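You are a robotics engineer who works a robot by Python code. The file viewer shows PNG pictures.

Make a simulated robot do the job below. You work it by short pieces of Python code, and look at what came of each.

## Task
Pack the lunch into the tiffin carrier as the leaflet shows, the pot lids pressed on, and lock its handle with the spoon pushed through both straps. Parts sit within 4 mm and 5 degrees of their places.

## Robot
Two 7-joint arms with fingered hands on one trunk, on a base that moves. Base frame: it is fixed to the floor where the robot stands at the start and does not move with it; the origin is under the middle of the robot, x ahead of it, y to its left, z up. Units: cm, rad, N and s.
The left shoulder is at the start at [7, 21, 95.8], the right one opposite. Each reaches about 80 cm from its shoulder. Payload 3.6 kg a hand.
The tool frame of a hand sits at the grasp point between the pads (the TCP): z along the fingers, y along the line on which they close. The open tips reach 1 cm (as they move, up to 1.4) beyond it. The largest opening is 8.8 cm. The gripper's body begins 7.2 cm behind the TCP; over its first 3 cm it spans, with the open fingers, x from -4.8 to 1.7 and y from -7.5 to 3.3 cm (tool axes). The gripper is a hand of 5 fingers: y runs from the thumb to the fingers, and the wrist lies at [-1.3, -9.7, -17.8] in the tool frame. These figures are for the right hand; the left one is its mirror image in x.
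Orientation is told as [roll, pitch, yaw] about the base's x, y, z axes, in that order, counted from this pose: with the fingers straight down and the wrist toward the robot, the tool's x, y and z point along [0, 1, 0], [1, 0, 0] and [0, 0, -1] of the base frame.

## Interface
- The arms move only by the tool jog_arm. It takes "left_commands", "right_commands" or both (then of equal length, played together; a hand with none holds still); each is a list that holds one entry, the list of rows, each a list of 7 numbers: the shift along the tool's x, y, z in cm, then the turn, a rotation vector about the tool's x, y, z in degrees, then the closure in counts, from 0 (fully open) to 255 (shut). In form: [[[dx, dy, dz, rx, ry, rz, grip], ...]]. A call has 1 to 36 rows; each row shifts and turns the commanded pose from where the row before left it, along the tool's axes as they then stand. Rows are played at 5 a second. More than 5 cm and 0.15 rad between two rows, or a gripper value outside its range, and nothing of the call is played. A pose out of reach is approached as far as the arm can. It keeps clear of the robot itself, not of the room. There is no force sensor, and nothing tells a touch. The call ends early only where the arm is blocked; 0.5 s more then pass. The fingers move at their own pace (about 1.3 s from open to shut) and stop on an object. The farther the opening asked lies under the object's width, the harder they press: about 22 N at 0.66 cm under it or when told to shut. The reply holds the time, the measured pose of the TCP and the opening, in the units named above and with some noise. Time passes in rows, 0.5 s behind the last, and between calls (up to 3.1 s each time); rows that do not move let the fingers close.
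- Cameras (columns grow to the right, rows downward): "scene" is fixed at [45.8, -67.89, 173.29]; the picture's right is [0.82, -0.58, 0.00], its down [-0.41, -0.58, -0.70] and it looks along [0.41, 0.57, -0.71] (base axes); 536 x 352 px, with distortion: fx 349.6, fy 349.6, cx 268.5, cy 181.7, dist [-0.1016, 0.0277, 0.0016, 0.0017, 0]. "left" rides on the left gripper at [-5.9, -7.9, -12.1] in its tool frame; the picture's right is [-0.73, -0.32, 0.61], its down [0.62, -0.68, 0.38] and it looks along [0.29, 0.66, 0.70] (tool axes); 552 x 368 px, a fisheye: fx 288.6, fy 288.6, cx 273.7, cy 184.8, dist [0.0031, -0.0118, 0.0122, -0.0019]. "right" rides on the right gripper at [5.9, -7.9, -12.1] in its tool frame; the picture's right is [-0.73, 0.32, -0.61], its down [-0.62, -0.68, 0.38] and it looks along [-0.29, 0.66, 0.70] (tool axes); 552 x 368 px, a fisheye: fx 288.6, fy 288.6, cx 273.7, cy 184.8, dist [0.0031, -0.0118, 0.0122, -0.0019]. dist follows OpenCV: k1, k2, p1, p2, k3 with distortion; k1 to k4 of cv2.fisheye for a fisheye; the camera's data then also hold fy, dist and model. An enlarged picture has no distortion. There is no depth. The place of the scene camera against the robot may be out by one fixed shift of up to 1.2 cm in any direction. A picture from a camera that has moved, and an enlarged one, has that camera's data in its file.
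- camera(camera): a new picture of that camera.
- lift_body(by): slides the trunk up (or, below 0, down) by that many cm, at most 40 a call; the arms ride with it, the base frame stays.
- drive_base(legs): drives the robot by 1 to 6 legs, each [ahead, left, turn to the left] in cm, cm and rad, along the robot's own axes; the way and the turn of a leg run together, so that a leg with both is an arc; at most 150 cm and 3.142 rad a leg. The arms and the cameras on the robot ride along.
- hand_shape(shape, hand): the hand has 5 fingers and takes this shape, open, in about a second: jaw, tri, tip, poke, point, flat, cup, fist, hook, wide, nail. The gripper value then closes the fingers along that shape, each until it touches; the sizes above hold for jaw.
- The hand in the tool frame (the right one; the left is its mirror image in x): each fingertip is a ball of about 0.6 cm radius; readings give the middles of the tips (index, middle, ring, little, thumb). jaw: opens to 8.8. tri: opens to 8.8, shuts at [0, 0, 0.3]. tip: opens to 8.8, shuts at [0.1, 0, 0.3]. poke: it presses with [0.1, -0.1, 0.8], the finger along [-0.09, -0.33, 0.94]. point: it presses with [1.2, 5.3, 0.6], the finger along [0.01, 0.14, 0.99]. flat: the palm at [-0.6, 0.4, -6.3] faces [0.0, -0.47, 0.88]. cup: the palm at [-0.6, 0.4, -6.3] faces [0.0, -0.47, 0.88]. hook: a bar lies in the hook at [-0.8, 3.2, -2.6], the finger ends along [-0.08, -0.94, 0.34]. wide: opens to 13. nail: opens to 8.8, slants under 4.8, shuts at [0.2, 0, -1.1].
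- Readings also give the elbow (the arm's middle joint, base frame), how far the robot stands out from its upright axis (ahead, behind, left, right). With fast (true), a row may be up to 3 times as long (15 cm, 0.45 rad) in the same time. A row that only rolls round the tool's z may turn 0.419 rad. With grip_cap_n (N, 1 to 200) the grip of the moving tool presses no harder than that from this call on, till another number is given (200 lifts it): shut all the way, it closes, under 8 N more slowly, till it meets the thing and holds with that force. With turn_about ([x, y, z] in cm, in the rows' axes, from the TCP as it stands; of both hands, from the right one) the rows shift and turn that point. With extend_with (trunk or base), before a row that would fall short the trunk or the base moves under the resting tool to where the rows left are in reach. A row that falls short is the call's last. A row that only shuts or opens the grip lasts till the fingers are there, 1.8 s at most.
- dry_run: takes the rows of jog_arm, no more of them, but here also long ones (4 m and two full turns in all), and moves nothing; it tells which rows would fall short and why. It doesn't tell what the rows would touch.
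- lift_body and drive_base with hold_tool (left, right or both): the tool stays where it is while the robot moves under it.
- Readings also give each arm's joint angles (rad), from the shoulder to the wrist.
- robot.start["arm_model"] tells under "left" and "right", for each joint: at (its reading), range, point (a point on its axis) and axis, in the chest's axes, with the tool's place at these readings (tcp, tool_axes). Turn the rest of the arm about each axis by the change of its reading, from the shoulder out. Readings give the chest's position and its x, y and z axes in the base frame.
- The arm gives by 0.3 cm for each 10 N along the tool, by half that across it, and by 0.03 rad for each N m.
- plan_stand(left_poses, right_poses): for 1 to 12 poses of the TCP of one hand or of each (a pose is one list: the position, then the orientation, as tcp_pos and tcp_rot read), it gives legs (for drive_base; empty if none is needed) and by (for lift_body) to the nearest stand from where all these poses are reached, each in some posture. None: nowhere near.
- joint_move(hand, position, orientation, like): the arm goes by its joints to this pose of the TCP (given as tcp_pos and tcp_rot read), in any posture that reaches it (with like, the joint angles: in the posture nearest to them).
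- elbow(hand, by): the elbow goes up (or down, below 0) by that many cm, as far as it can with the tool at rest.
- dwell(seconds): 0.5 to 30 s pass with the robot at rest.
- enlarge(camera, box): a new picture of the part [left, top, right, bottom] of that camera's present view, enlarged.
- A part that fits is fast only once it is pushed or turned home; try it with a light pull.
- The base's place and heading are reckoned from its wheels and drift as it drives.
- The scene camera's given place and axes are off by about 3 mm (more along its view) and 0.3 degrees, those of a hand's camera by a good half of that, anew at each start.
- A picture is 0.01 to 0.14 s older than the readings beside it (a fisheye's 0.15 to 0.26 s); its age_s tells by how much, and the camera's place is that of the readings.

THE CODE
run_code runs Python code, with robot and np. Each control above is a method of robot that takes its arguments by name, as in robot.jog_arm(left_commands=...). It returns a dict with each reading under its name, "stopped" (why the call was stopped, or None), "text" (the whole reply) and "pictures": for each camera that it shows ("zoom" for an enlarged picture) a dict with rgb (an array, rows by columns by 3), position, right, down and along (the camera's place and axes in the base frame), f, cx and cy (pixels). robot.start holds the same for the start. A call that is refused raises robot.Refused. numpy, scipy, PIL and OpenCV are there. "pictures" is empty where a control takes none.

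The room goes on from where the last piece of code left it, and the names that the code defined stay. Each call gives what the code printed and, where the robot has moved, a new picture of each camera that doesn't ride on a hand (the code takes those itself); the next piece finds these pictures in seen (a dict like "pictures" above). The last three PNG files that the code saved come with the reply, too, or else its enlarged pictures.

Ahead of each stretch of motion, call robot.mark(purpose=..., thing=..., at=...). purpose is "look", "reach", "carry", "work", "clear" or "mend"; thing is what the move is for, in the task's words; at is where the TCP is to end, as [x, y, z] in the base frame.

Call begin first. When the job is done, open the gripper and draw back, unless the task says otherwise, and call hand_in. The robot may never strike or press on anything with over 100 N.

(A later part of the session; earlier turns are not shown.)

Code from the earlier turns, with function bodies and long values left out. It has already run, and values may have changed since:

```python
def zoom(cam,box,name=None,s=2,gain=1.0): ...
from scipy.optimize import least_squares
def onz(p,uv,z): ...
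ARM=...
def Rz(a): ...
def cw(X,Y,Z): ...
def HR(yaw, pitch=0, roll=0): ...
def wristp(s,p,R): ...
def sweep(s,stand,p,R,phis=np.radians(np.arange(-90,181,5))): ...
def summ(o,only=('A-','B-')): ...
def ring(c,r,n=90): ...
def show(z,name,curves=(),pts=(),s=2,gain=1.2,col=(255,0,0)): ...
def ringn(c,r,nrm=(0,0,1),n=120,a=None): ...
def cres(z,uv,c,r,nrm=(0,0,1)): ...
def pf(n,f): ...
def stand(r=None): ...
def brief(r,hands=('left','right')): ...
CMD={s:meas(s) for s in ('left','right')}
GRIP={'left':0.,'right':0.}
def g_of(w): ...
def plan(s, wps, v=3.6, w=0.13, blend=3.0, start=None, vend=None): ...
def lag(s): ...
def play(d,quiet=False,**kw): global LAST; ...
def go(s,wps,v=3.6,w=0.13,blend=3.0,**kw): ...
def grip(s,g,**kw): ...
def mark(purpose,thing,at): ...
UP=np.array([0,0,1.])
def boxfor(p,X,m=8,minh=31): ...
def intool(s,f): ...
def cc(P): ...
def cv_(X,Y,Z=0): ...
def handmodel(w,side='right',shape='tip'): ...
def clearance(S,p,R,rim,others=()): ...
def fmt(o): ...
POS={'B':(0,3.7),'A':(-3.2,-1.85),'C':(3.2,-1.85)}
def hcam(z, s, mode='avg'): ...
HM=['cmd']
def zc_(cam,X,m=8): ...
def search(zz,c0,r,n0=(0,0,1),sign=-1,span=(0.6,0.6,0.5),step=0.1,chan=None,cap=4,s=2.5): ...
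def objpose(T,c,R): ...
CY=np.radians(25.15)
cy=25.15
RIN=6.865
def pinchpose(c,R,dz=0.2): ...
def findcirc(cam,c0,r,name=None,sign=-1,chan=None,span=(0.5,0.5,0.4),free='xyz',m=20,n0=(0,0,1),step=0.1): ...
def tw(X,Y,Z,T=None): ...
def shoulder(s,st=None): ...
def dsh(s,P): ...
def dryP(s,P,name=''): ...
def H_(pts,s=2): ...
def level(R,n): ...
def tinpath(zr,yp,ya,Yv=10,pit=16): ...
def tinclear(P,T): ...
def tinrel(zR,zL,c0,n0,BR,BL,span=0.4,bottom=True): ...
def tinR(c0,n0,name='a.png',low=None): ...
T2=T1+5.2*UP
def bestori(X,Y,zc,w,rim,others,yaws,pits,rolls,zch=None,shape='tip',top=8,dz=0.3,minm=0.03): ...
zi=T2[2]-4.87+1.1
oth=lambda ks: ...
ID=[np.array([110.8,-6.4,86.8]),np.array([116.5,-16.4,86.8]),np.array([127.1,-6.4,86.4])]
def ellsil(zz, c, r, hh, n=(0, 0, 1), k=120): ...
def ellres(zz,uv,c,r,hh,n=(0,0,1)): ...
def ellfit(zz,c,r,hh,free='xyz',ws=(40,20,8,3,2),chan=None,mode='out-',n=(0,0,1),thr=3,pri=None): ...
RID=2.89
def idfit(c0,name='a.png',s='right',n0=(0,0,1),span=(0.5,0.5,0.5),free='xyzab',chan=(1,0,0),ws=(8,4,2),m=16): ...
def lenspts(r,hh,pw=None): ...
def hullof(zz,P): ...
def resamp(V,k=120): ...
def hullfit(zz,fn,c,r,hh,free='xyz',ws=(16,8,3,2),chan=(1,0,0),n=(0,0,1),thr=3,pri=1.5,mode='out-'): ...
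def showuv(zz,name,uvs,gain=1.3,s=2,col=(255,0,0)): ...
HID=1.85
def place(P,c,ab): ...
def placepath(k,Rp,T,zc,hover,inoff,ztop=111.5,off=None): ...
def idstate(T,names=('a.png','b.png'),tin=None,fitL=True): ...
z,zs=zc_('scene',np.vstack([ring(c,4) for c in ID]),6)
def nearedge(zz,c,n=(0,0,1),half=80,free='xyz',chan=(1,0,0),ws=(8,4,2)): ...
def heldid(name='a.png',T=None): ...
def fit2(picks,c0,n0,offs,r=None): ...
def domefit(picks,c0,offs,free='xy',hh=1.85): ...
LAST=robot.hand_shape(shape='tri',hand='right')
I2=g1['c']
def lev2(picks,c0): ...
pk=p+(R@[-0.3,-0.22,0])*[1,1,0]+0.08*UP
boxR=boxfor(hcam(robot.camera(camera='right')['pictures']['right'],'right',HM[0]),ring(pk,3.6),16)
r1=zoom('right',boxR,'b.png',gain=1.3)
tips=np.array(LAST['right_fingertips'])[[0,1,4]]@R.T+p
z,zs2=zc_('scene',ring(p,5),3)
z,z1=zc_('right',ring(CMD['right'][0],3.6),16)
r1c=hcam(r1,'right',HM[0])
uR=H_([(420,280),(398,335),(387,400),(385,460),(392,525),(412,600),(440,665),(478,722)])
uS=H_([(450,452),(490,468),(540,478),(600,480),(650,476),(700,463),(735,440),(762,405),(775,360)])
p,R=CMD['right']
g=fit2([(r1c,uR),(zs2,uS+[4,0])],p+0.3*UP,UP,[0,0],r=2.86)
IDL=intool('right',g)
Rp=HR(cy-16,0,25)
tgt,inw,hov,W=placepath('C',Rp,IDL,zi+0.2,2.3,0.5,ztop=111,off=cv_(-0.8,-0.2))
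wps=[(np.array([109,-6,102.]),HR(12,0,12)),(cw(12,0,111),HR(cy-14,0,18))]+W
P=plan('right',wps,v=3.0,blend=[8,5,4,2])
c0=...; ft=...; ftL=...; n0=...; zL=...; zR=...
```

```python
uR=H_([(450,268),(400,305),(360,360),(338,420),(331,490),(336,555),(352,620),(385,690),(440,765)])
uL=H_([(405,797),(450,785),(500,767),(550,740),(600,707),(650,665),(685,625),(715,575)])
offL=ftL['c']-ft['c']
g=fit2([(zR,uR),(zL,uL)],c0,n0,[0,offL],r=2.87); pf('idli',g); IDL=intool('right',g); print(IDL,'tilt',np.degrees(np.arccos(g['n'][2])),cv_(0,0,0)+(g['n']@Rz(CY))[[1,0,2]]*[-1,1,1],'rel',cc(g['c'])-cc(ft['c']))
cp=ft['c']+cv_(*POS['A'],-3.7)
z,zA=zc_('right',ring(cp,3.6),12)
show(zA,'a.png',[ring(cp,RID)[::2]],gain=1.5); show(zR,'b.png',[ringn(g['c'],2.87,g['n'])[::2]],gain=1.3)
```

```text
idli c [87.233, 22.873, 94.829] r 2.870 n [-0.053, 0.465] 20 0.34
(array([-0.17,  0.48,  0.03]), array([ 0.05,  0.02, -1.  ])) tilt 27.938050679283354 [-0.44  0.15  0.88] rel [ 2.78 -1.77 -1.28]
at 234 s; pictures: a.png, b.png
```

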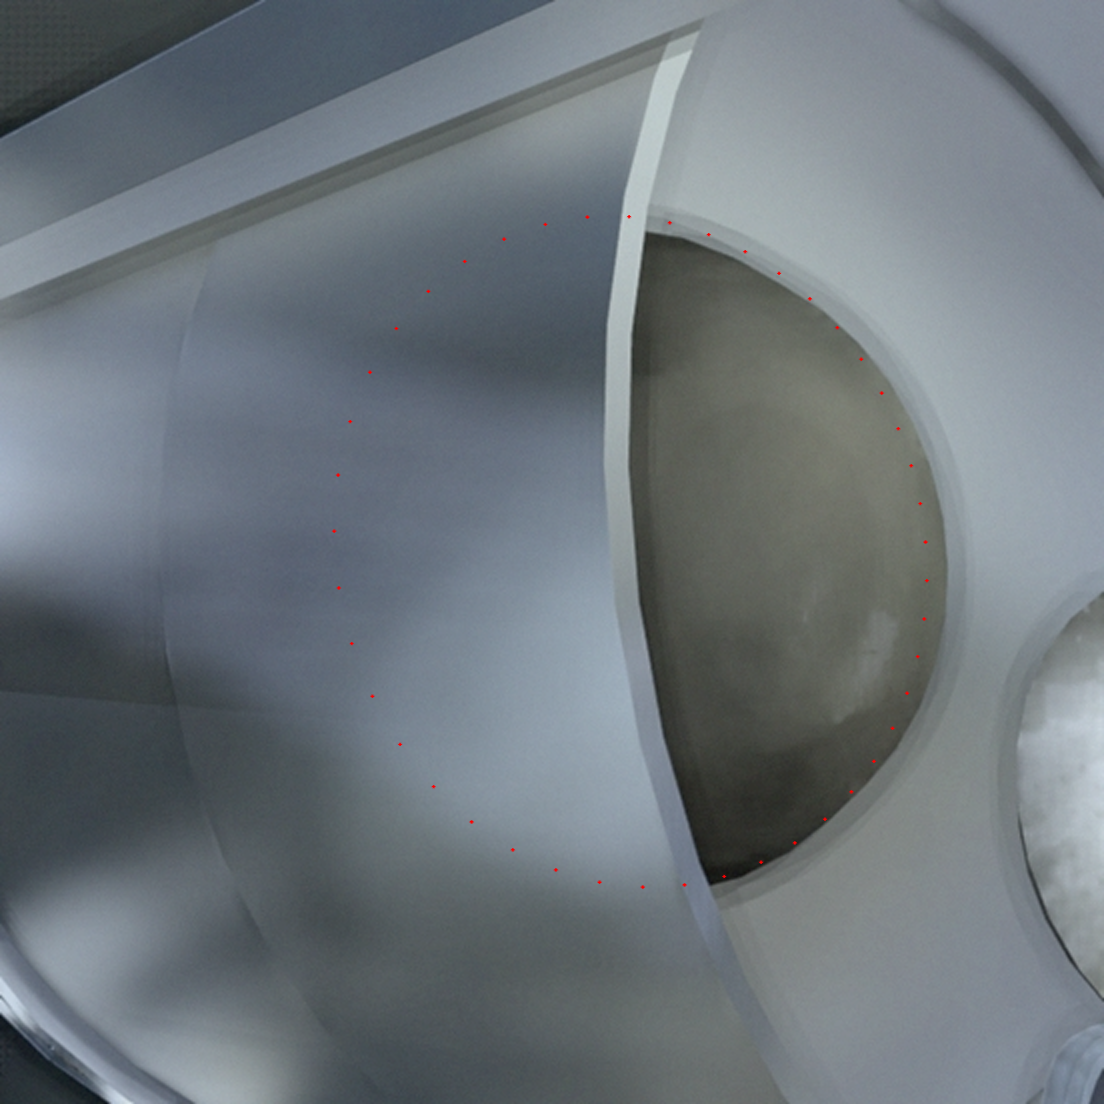

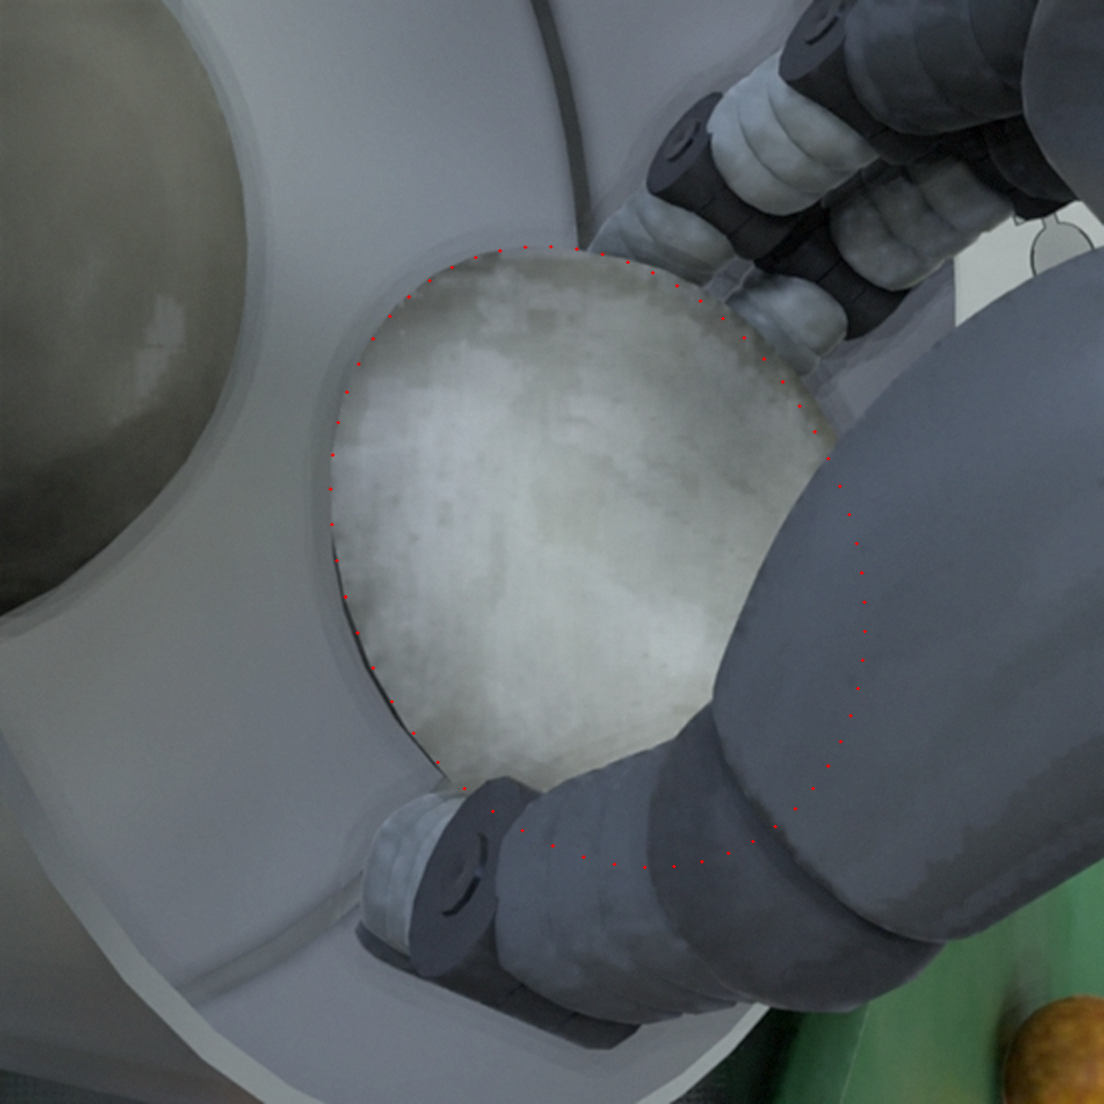

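```python
p,R=CMD['right']; d=cv_(0.3,-0.03,-2.15)
print(fmt(clearance(handmodel(6.3,'right','tri'),p+d+(T2-ft['c']),R,T2[2])))
mark('carry','second idli',p+d)
go('right',[(p+d*[0.9,0.9,0.4],R),(p+d,R)],v=0.7,blend=0.3)
c0,n0,c1,ft,ftL,zR,zL=idstate(IDL)
cp=ft['c']+cv_(*POS['C'],-3.7); show(zR,'a.png',[ring(cp,RID)[::2]],gain=1.6); show(zL,'b.png',[ring(cp+ftL['c']-ft['c'],RID)[::2]],gain=1.6)
```

```text
strap 0.95(1) wall 0.11(2)
t 236.3 stopped None chest [48.49, 16.07, 113.72]
  right [86.71, 22.83, 92.52] [-25.1, 0.1, 9.2] w 5.0 q [2.18, -0.12, -2.15, 2.08, 1.44, -1.4, 1.99] elb [83.24, 7.91, 129.48]
  lag [-0.12  0.15 -0.12] [-0.1   0.04  0.02]
right c [87.721, 25.965, 96.187] r 6.865 n [0.0, 0.0] 68 0.25
left c [87.331, 26.066, 96.115] r 6.865 n [0.0, 0.0] 82 0.14
by pose [ 2.89 -1.79 -3.51]
at 236 s; pictures: scene, a.png, b.png
```

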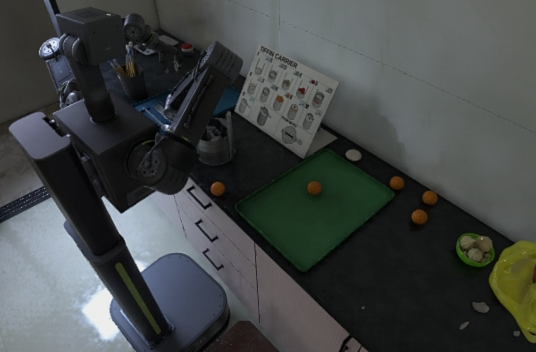

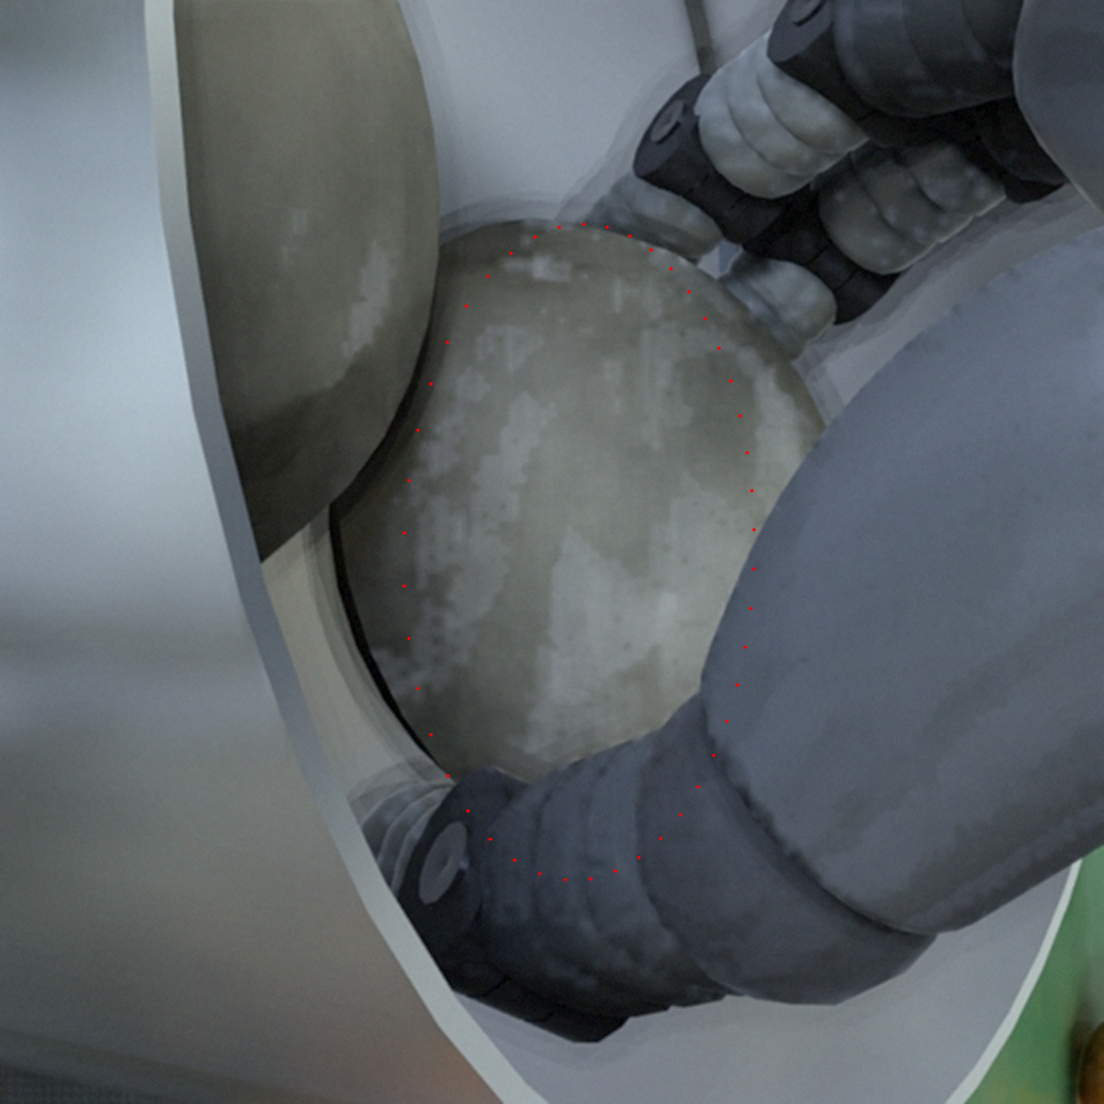

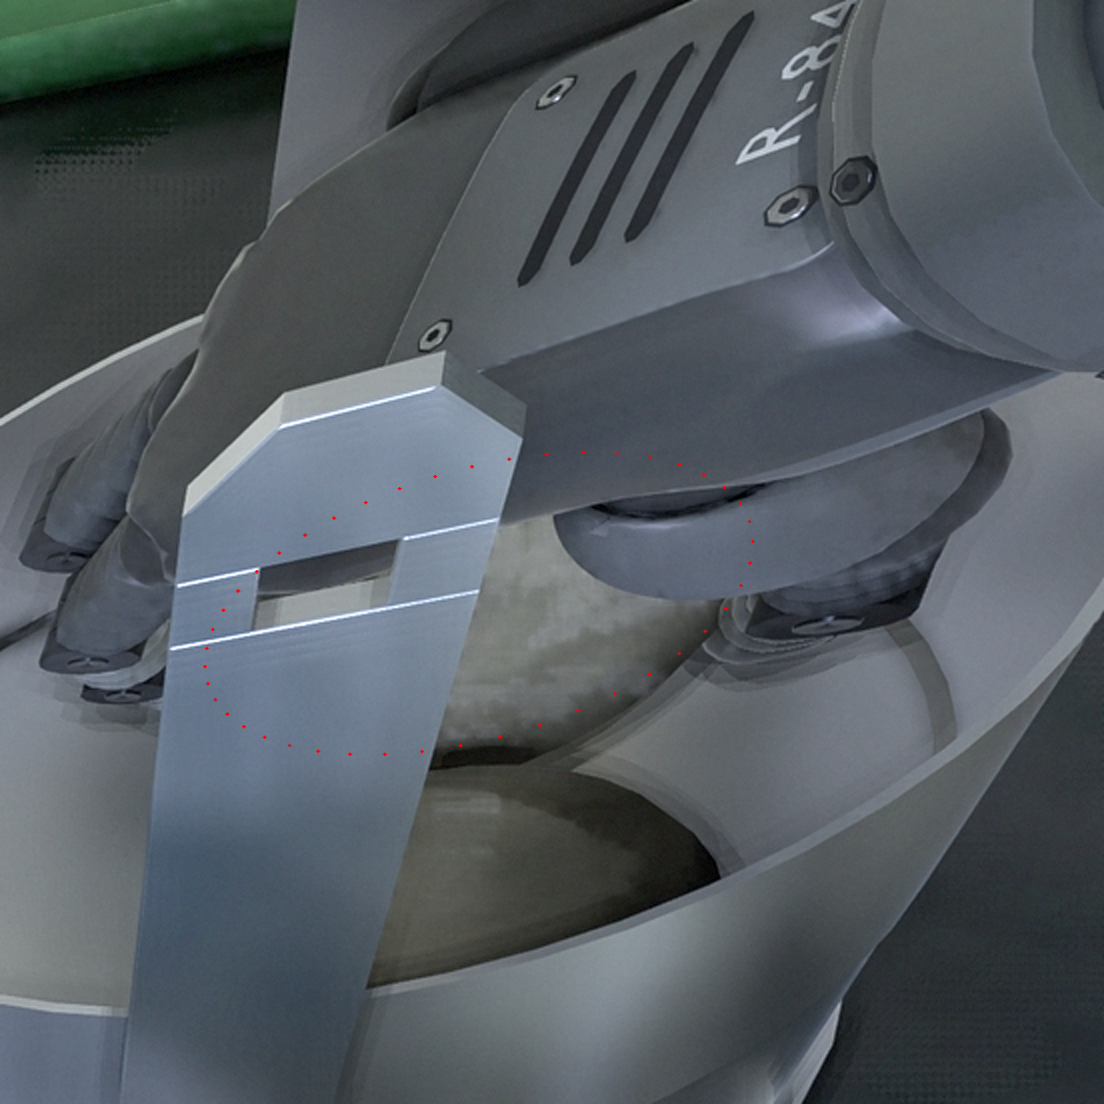

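```python
uR=H_([(445,241),(480,226),(520,219),(338,520),(346,580),(368,645),(400,710),(445,768)])
uL=H_([(560,748),(600,722),(650,685),(690,650),(720,612)])
offL=ftL['c']-ft['c']
g=fit2([(zR,uR),(zL,uL)],c0,n0,[0,offL],r=2.87); pf('idli',g); print(intool('right',g),'tilt',np.degrees(np.arccos(g['n'][2])),'rel',cc(g['c'])-cc(ft['c']))
```

```text
idli c [87.361, 22.573, 92.619] r 2.870 n [-0.024, 0.331] 16 0.36
(array([-0.16,  0.51,  0.1 ]), array([-0.1 ,  0.03, -0.99])) tilt 19.3607462315977 rel [ 2.92 -1.77 -3.57]
at 236 s; pictures: none, as the robot has not moved
```

```python
mark('clear','second idli',np.r_[CMD['right'][0][:2],111])
grip('right',g_of(6.2))
p,R=CMD['right']
c0,n0,c1,ft,ftL,zR,zL=idstate(IDL)
cp=ft['c']+cv_(*POS['C'],-3.72); show(zR,'a.png',[ring(cp,RID)[::2]],gain=1.6); show(zL,'b.png',[ring(cp+ftL['c']-ft['c'],RID)[::2]],gain=1.6)
```

```text
t 237.2 stopped None chest [48.51, 16.08, 113.72]
  right [86.71, 22.82, 92.48] [-25.1, 0.1, 9.2] w 6.27 q [2.18, -0.12, -2.15, 2.08, 1.44, -1.4, 1.99] elb [83.24, 7.91, 129.48]
  lag [-0.12  0.14 -0.16] [-0.1   0.04  0.02]
right c [87.775, 26.016, 96.244] r 6.865 n [0.0, 0.0] 70 0.26
left c [87.338, 26.067, 96.112] r 6.865 n [0.0, 0.0] 83 0.12
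by pose [ 2.91 -1.86 -3.57]
at 237 s; pictures: scene, a.png, b.png
```

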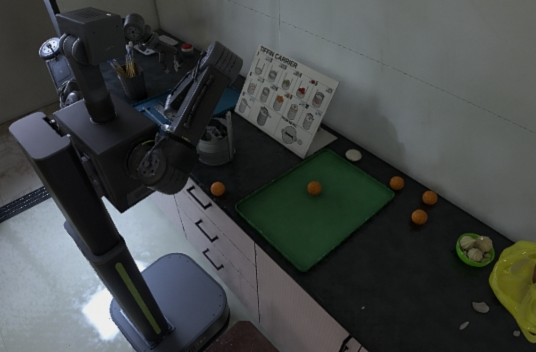

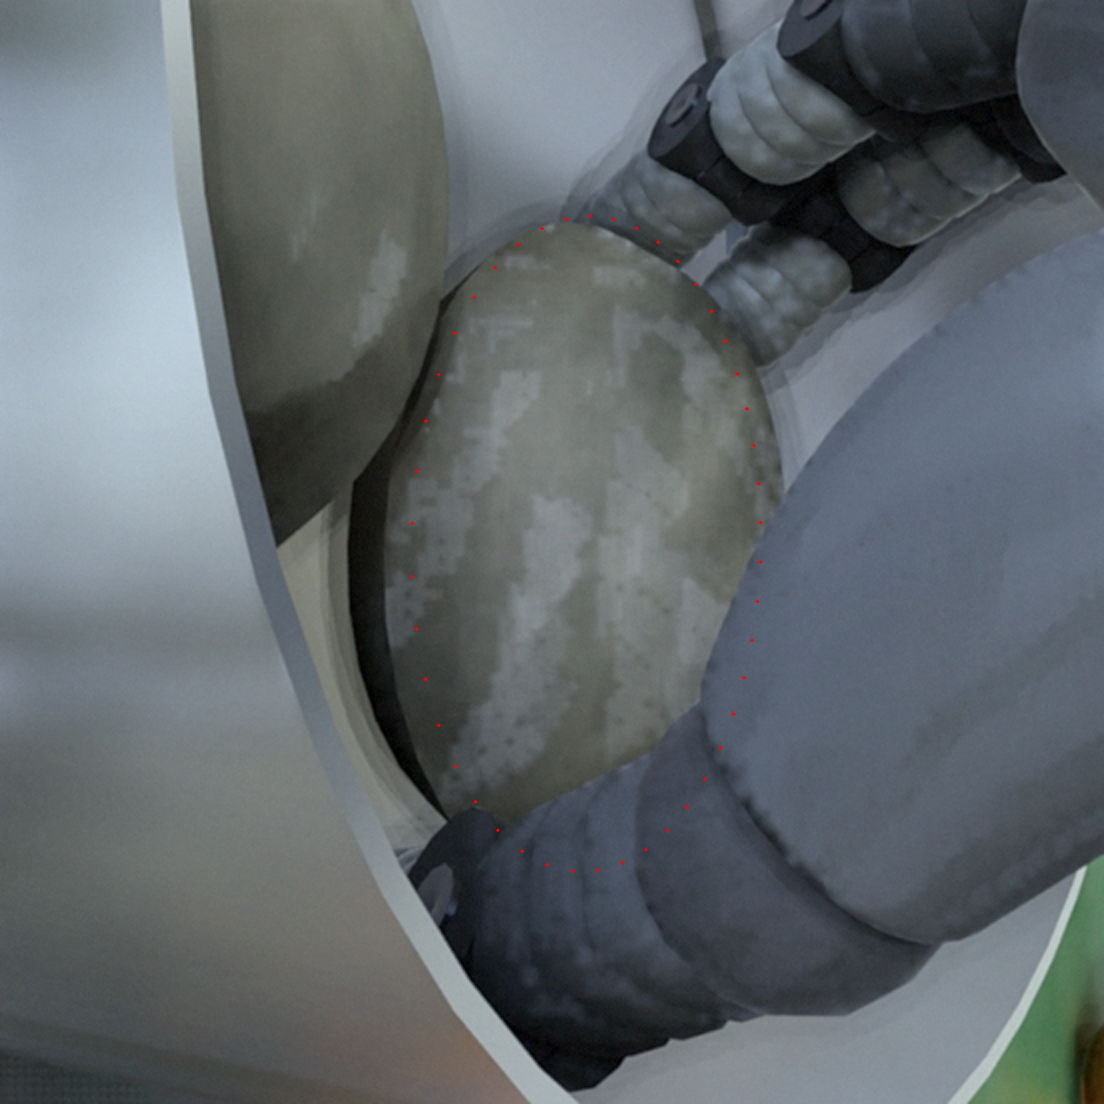

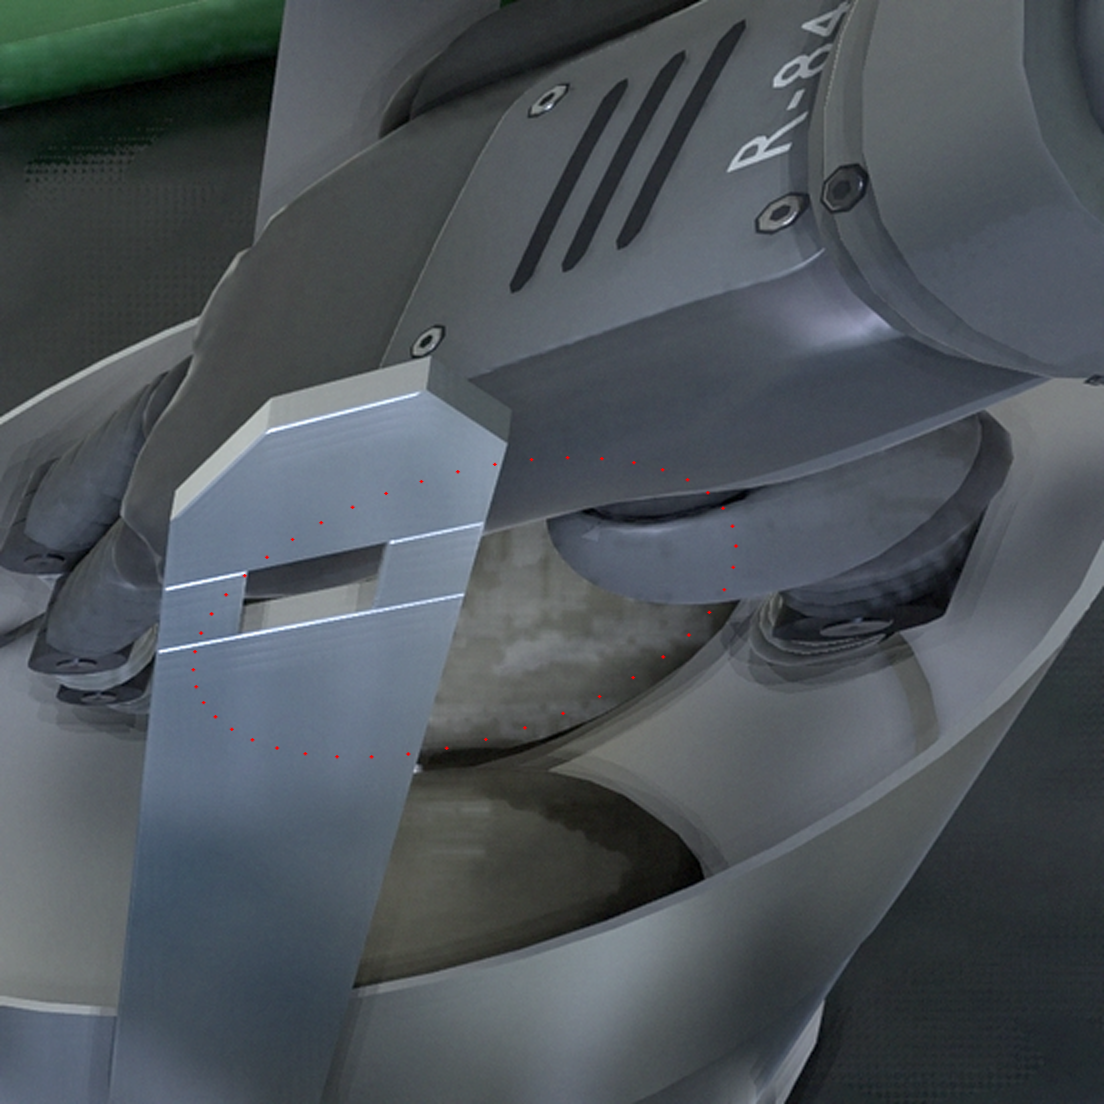

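```python
uR=H_([(520,243),(480,270),(455,295),(392,465),(386,520),(385,580),(390,650),(403,715),(425,775),(447,815)])
uL=H_([(425,762),(480,752),(530,742),(580,722),(630,694),(675,660),(712,622)])
offL=ftL['c']-ft['c']
g=fit2([(zR,uR),(zL,uL)],cp,UP,[0,offL],r=2.87); pf('idli',g); print('tilt',np.degrees(np.arccos(g['n'][2])),'rel',cc(g['c'])-cc(ft['c']))
c,e=lev2([(zR,uR,1)],cp); print(cc(c)-cc(ft['c']),e.round(1))
o=least_squares(lambda x:np.r_[cres(zR,uR,x,2.87),cres(zL,uL,x+offL,2.87)],cp); print(cc(o.x)-cc(ft['c']),o.fun.round(1))
```

```text
idli c [87.322, 22.265, 92.199] r 2.870 n [0.033, -0.01] 20 0.57
tilt 1.9803042143535767 rel [ 3.2  -2.   -4.05]
[ 3.19 -1.98 -3.94] [-0.9  0.2  1.7  0.2 -0.3 -0.6 -0.3  0.   0.1  0.3]
[ 3.17 -1.98 -3.94] [-0.8  0.1  1.4 -0.2 -0.6 -0.9 -0.4  0.1  0.3  0.7  0.1  0.1  1.2  0.8  0.1 -0.7 -0.9]
at 237 s; pictures: none, as the robot has not moved
```

```python
zi=T2[2]-3.9; st=stand()
oth=lambda ks:[(POS[k][0]-0.1,POS[k][1]+0.18,T2[2]-3.9+0.5,2.7) for k in ks]
o=bestori(*POS['B'],zi-0.4,6.2,T2[2],oth('AC'),range(-125,-55,5),range(-25,6,5),range(-20,21,5),shape='tri',top=12,minm=0.02)
for m,yw,pt,rl in o[:4]:
    R=HR(cy+yw,pt,rl); oo=sweep('right',st,pinchpose(tw(*POS['B'],zi-0.4),R,0.3),R); print(yw,pt,rl,summ(oo)); x=[a for a in oo if a[1]=='B-']; print([ (int(a[0]),a[3].round(2).tolist()) for a in x[::4]])
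print(ARM['right']['rng'].round(2).tolist())
```

```text
0.41 yaw+-105 pitch -20 roll 0  strap 2.34(4) wall 0.41(2) other 0.24(1)  arm m0.16@150
  0.31 yaw+-100 pitch -15 roll 0  strap 1.18(4) wall 0.31(0) other 0.47(1)  arm m0.20@150
  0.27 yaw+-105 pitch -15 roll 0  strap 1.28(4) wall 0.27(2) other 0.34(0)  arm m0.15@150
  0.24 yaw+-105 pitch -20 roll 5  strap 2.44(3) wall 0.24(0) other 0.46(1)  arm m0.19@150
  0.22 yaw+-100 pitch -20 roll 0  strap 2.32(4) wall 0.22(0) other 0.24(1)  arm m0.21@150
  0.22 yaw+-110 pitch -20 roll 5  strap 2.52(3) wall 0.22(2) other 0.13(0)  arm m0.19@150
  0.19 yaw+-105 pitch -25 roll 0  strap 2.02(3) wall 0.32(3) other -0.01(1)  arm m0.18@150
  0.18 yaw+-95 pitch -15 roll -5  strap 0.58(4) wall 0.23(0) other 0.14(1)  arm m0.13@150
  0.15 yaw+-110 pitch -20 roll 0  strap 2.33(4) wall 0.22(2) other -0.05(0)  arm m0.09@150
  0.13 yaw+-110 pitch -25 roll 5  strap 2.05(3) wall 0.13(3) other 0.13(0)  arm m0.18@150
  0.12 yaw+-100 pitch -15 roll 5  strap 2.03(4) wall 0.12(0) other 0.75(1)  arm m0.17@150
  0.12 yaw+-105 pitch -20 roll -5  strap 1.60(4) wall 0.41(2) other -0.08(1)  arm m0.07@165
-105 -20 0 B- 130..170 best 150 m0.16
[(130, [2.02, 0.0, -2.13, 1.65, 2.0, -1.33, 2.99]), (150, [2.22, -0.15, -2.36, 1.65, 2.28, -1.11, 2.84]), (170, [2.38, -0.35, -2.56, 1.65, 2.64, -0.95, 2.61])]
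-100 -15 0 B- 135..170 best 150 m0.20
[(135, [2.06, -0.08, -2.18, 1.61, 2.03, -1.36, 2.91]), (155, [2.24, -0.24, -2.39, 1.61, 2.31, -1.15, 2.75])]
-105 -15 0 B- 135..170 best 155 m0.16
[(135, [2.05, -0.08, -2.18, 1.59, 2.06, -1.37, 2.97]), (155, [2.24, -0.24, -2.4, 1.59, 2.35, -1.17, 2.81])]
-105 -20 5 B- 130..165 best 145 m0.21
[(130, [2.01, -0.0, -2.14, 1.59, 2.07, -1.36, 2.88]), (150, [2.19, -0.15, -2.37, 1.59, 2.36, -1.16, 2.72])]
[[-1.15, 2.97], [-0.4, 2.57], [-2.57, 2.57], [0.03, 2.51], [-2.86, 2.86], [-1.41, 1.41], [-3.0, 3.0]]
at 237 s; pictures: none, as the robot has not moved
```

```python
Wl=onz(zs,H_([(758,0),(1072,192)]),85.17); print('wall',Wl)
Tr=onz(zs,H_([(470,110),(1072,500)]),86.7); print('tray back rim',Tr)
def sd(P,L): d=L[1]-L[0]; n=np.array([-d[1],d[0]]); n/=np.linalg.norm(n); n*=np.sign(n[0]); return (np.atleast_2d(P)[:,:2]-L[0][:2])@n
I3=ID[2].copy(); I3[2]=86.25; print(sd(I3,Wl),sd(I3,Tr))
S=handmodel(6.8,'right','tri')
for rl in (10,14,18):
  for yw in (25,35,45,55):
    R=HR(yw,0,rl); p=pinchpose(I3-0.35*UP,R,0.28); P=p+S[:,:3]@R.T
    wall=(-sd(P,Wl)-S[:,3]).min(); tray=(np.hypot(np.maximum(sd(P,Tr),0),np.maximum(P[:,2]-86.7,0))-S[:,3]).min()
    print(rl,yw,'wall %.2f tray %.2f'%(wall,tray),[round(float(np.linalg.norm(wristp('right',p,R)-(shoulder('right')+[0,0,dz]))),1) for dz in (0,-5,-10)], summ(sweep('right',st,p,R)))
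```

```text
wall [[134.22  -0.07  85.17]
 [135.15 -11.7   85.17]]
tray back rim [[122.21   0.1   86.7 ]
 [124.09 -21.1   86.7 ]]
[-7.35] [4.55]
10 25 wall 2.71 tray 0.01 [59.5, 58.9, 58.7] B- -90..145 best 105 m0.73
10 35 wall 2.91 tray 0.29 [60.2, 59.6, 59.4] none
10 45 wall 3.02 tray 0.67 [61.2, 60.6, 60.4] none
10 55 wall 2.86 tray 1.09 [62.5, 61.9, 61.7] none
14 25 wall 2.74 tray -0.01 [58.9, 58.3, 58.1] B- -90..140 best 105 m0.75
14 35 wall 2.92 tray 0.26 [59.4, 58.8, 58.6] B- -90..145 best 105 m0.74
14 45 wall 3.18 tray 0.60 [60.3, 59.7, 59.4] none
14 55 wall 3.05 tray 1.00 [61.4, 60.8, 60.6] none
18 25 wall 2.74 tray -0.02 [58.4, 57.7, 57.5] B- -90..140 best 100 m0.75
18 35 wall 2.93 tray 0.23 [58.7, 58.0, 57.8] B- -90..140 best 100 m0.77
18 45 wall 3.23 tray 0.53 [59.4, 58.7, 58.5] B- -90..140 best 105 m0.75
18 55 wall 3.24 tray 0.92 [60.4, 59.7, 59.5] none
at 237 s; pictures: none, as the robot has not moved
```

```python
def body(by):
    global LAST
    z0=LAST['chest position'][2]; LAST=robot.lift_body(by=by); brief(LAST)
    for s in ('left','right'):
        CMD[s]=(CMD[s][0]+by*UP,CMD[s][1]); print('  lag',s,*lag(s))
Rk=HR(42,0,15); pk=pinchpose(I3+[0.25,0.15,-0.5],Rk,0.28)
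for zc in (108.7,):
    print(summ(sweep('right',st[:3]+[zc],pk,Rk)), summ(sweep('right',st[:3]+[zc],pinchpose(tw(*POS['B'],zi-0.4),HR(cy+82,0,41),0.3),HR(cy+82,0,41))))
p,R=CMD['right']; off=cv_(-0.7,-0.2)
wps=[(p+3.5*UP+0.2*off,R,None,1.8),(np.r_[p[:2],110.5]+off,R),(cw(12,0,111.3),HR(18,0,20),g_of(6.8)),(np.array([114,-3,106.]),HR(35,0,15)),(pk+10*UP,Rk)]
P=plan('right',wps,blend=[2,4,6,6]); print(len(P))
for q in P[:9]: print(cc(q[0]), fmt(clearance(handmodel(6.3,'right','tri'),q[0],q[1],T2[2])))
# leaflet stand's right edge
E=np.array([[111.6,3.6,85.2],[126.2,4.2,111.]]); S=handmodel(6.8,'right','tri')
def segd(Q,E): d=E[1]-E[0]; t=np.clip((Q-E[0])@d/(d@d),0,1); return np.linalg.norm(Q-E[0]-t[:,None]*d,axis=1)
print('stand edge',min((segd(q[0]+S[:,:3]@q[1].T,E)-S[:,3]).min() for q in P+[(pk,Rk)]))
dryP('right',P)
```

```text
B- -90..140 best 105 m0.65 B- 45..155 best 65 m0.23
23
[ 2.95 -1.84 93.74] strap 0.69(1) wall 0.46(2)
[ 2.87 -1.86 95.67] strap 0.77(1) wall 0.47(2)
[ 2.76 -1.89 98.66] strap 0.89(1) wall 1.89(2)
[  2.62  -1.93 102.16] strap 1.02(1) wall 5.23(2)
[  2.48  -1.97 105.66] strap 2.37(0) wall 8.69(2)
[  2.96  -1.88 109.08] strap 3.59(0) wall 12.08(2)
[  5.82  -1.29 110.77] strap 4.18(0) wall 13.49(0)
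[  9.23  -0.53 111.02] strap 4.86(0) wall 14.05(0)
[ 12.58   0.48 110.94] strap 6.39(2) wall 14.96(2)
stand edge 4.171544238967942
dry  every row is in reach
at 237 s; pictures: scene
```

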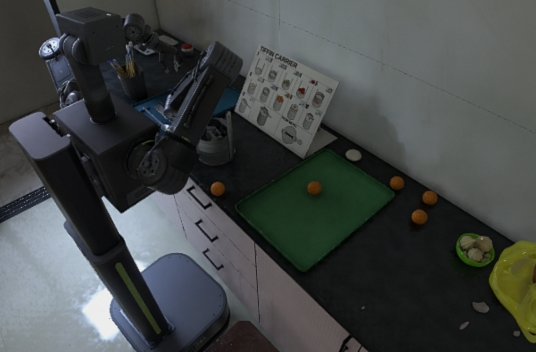

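```python
mark('reach','third idli',pk)
play({'right':P})
body(-5)
z,z1=zc_('right',ring(I3,RID+0.8),14); c=search(z1,I3+[0.3,0.2,0],RID,UP,-1,(0.5,0.5,0.4),0.1,(1,0,0)); g1=hullfit(z1,lenspts,c,RID,HID,free='xyz',ws=(8,3,2)); pf('hover',g1); showuv(z1,'a.png',[g1['V']])
ftL=findcirc('left',T2,RIN,sign=1,span=(0.5,0.5,0.4),m=5); show(ftL['z'],'b.png',[ring(ftL['c']+cv_(*POS[k],-3.9),RID)[::2] for k in 'AC'],gain=1.5)
```

```text
t 243.0 stopped None chest [48.4, 15.81, 113.95]
  right [127.55, -6.05, 96.05] [-15.4, 0.1, 41.8] w 6.88 q [1.65, 0.6, -1.85, 0.6, 1.98, -0.82, -0.71] elb [88.56, -12.95, 115.31]
  lag [-0.01  0.2   0.03] [-0.3  -0.19 -0.17]
t 244.2 stopped None chest [48.49, 15.86, 108.74]
  left [85.92, 52.16, 104.22] [-0.1, 0.2, -14.8] w 2.43 q [2.54, 1.37, -2.16, 2.12, 1.73, -1.17, 0.3] elb [50.9, 67.85, 114.9]
  right [127.62, -6.15, 91.31] [-15.2, 0.1, 42.0] w 6.88 q [1.67, 0.59, -1.9, 0.6, 2.03, -0.82, -0.72] elb [88.72, -12.51, 110.27]
  lag left [-0.08  0.16  0.22] [-0.01  0.18  0.16]
  lag right [0.06 0.1  0.29] [-0.26 -0.08 -0.  ]
hover c [127.509, -6.432, 86.038] r 2.890 n [0.0, 0.0] 114 0.45
left c [87.268, 26.054, 96.017] r 6.865 n [0.0, 0.0] 82 0.14
at 244 s; pictures: scene, a.png, b.png
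```

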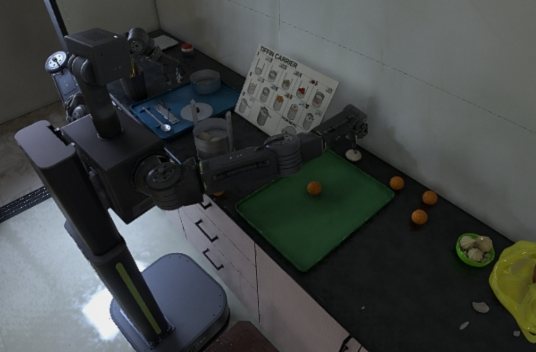

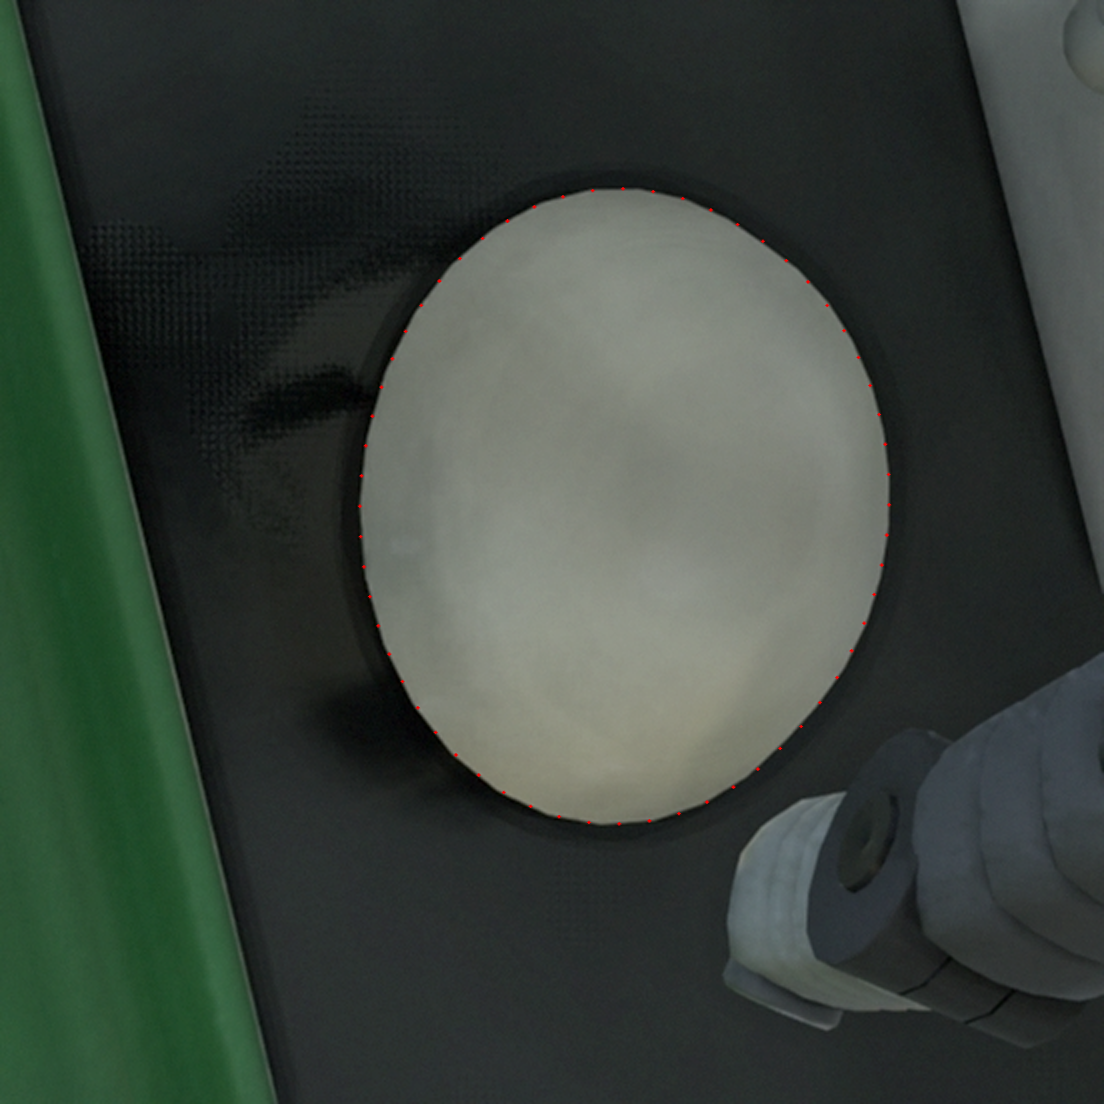

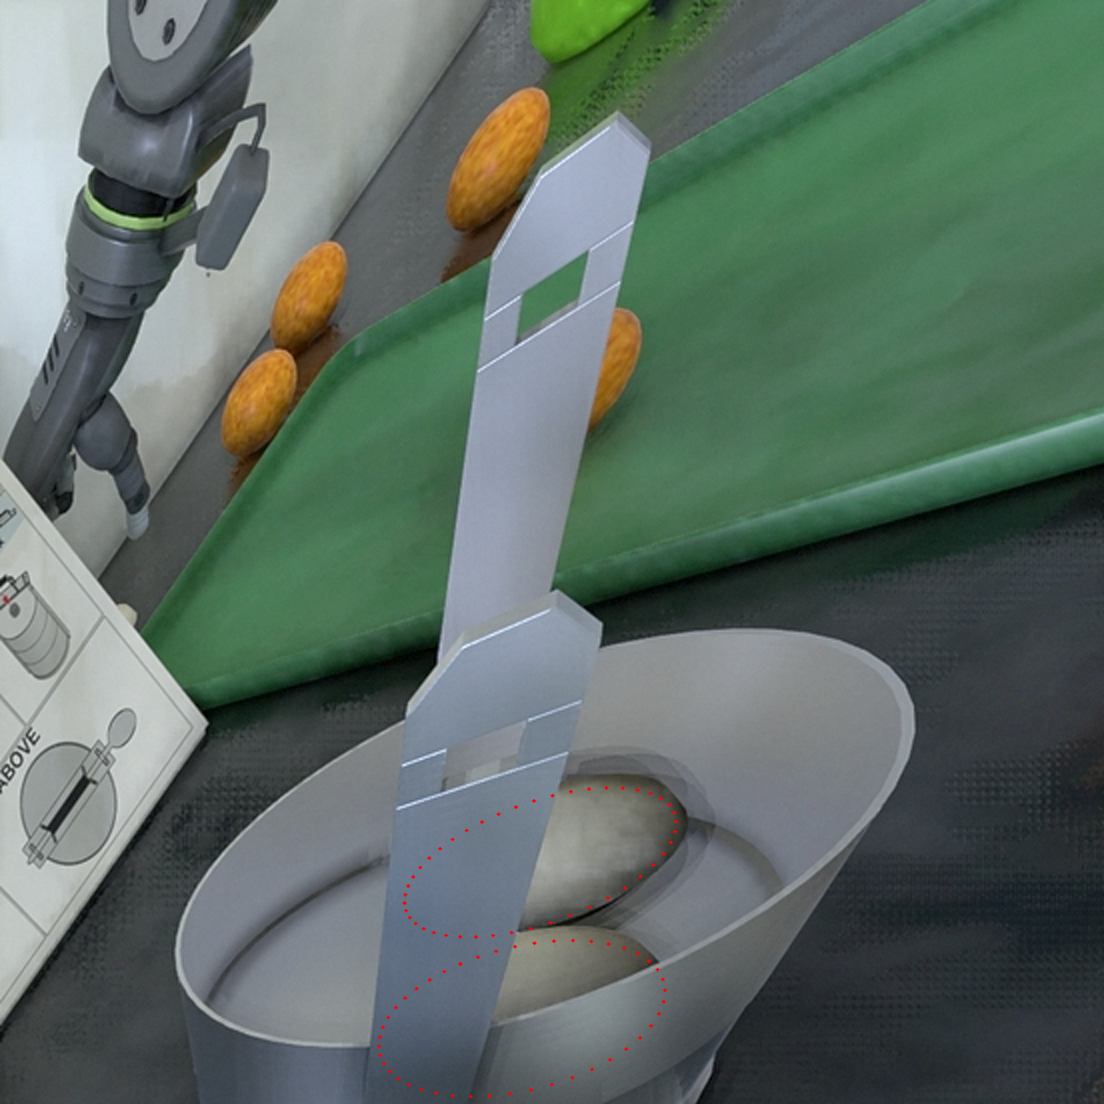

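```python
I3=g1['c']; pk=pinchpose(I3-0.55*UP,Rk,0.28)+(Rk@[-0.1,-0.15,0])*[1,1,0]
P=plan('right',[(pk+2.4*UP,Rk),(pk,Rk,None,1.0)],v=2.0,blend=1)
if dryP('right',P):
    mark('reach','third idli',pk)
    play({'right':P}); print(LAST['right_fingertips'])
    z,z1=zc_('right',ring(I3,RID+0.5),16); p,R=CMD['right']; tips=np.array(LAST['right_fingertips'])[[0,1,4]]@R.T+p
    show(z1,'a.png',[ring(I3,RID)[::3]],gain=1.3)
    z,zs2=zc_('scene',ring(I3,5),3); show(zs2,'b.png',[ring(I3,RID)[::3]],pts=tips,gain=1.9)
```

```text
dry  every row is in reach
t 245.6 stopped None chest [48.16, 15.81, 108.8]
  right [127.33, -6.32, 86.03] [-15.4, -0.5, 41.9] w 6.83 q [1.55, 0.58, -1.84, 0.55, 2.03, -0.74, -0.78] elb [88.48, -12.09, 107.49]
  lag [-0.08  0.23  0.27] [ 0.04 -0.58 -0.12]
[[0.73, 3.82, 0.28], [-0.67, 3.99, 0.3], [-2.18, -0.57, -4.62], [-3.04, -0.77, -5.21], [0.02, -4.12, 0.32]]
at 246 s; pictures: scene, a.png, b.png
```

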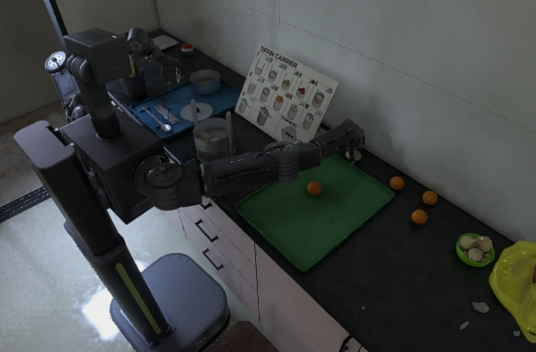

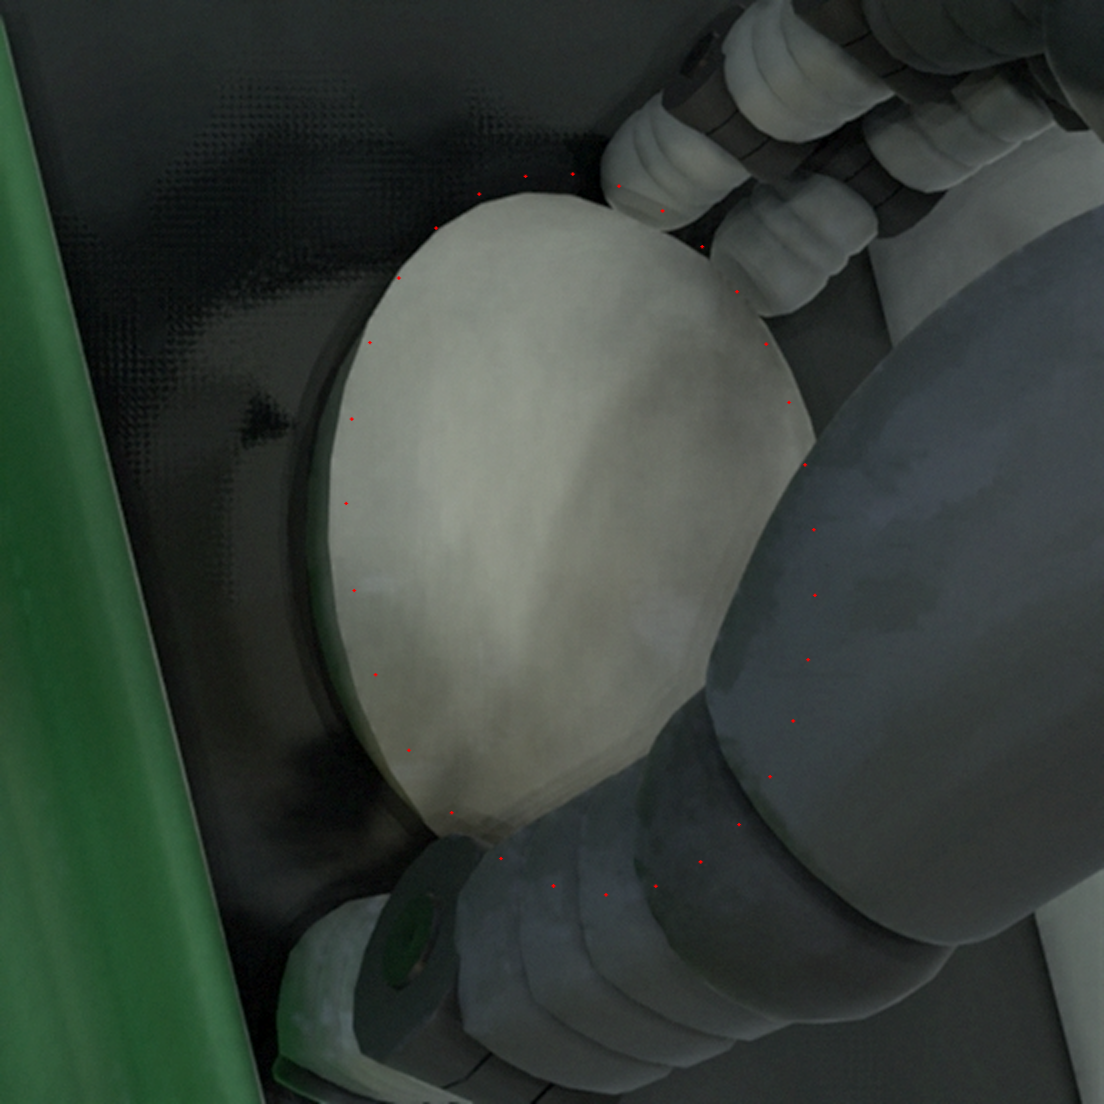

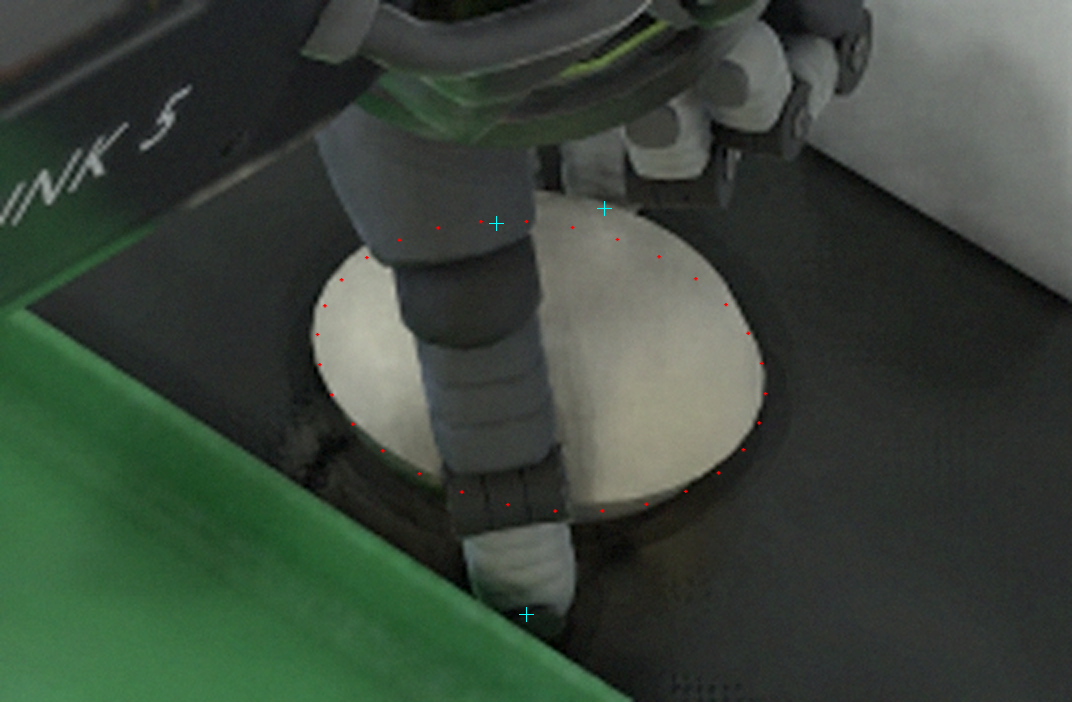

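```python
uR=H_([(436,228),(398,276),(366,330),(343,395),(331,460),(329,530),(335,600),(350,670),(377,745),(410,800)])
uS=H_([(314,340),(325,385),(355,423),(400,455),(438,476),(580,503),(630,499),(680,487),(725,458),(757,420),(765,380)])
for off in ((0,0),(-2,-10)):
    o=least_squares(lambda x:np.r_[cres(z1,uR,x,2.86),cres(zs2,uS-np.array(off),x,2.86)],I3,loss='soft_l1'); c=o.x; print(c,intool('right',dict(c=c,n=UP))[0],o.fun.round(1),'tips below edge',c[2]-tips[:,2])
```

```text
[127.15  -6.53  86.22] [ 0.07 -0.18 -0.49] [ 0.5 -1.   0.1  0.8  1.2  0.9  0.9  0.8  1.1  0.  -3.3 -4.5 -5.8 -7.1 -6.3 -5.3 -4.  -1.5 -0.   4.3  6.7] tips below edge [0.92 0.57 0.77]
[127.43  -6.55  85.88] [-0.04  0.02 -0.12] [ 2.2 -0.4 -0.   0.2  0.3 -0.1 -0.1  0.1  0.8  0.3  0.6  0.8 -0.2 -1.6 -1.  -1.3 -0.8  0.7  0.3  2.3  3. ] tips below edge [0.58 0.24 0.44]
at 246 s; pictures: none, as the robot has not moved
```

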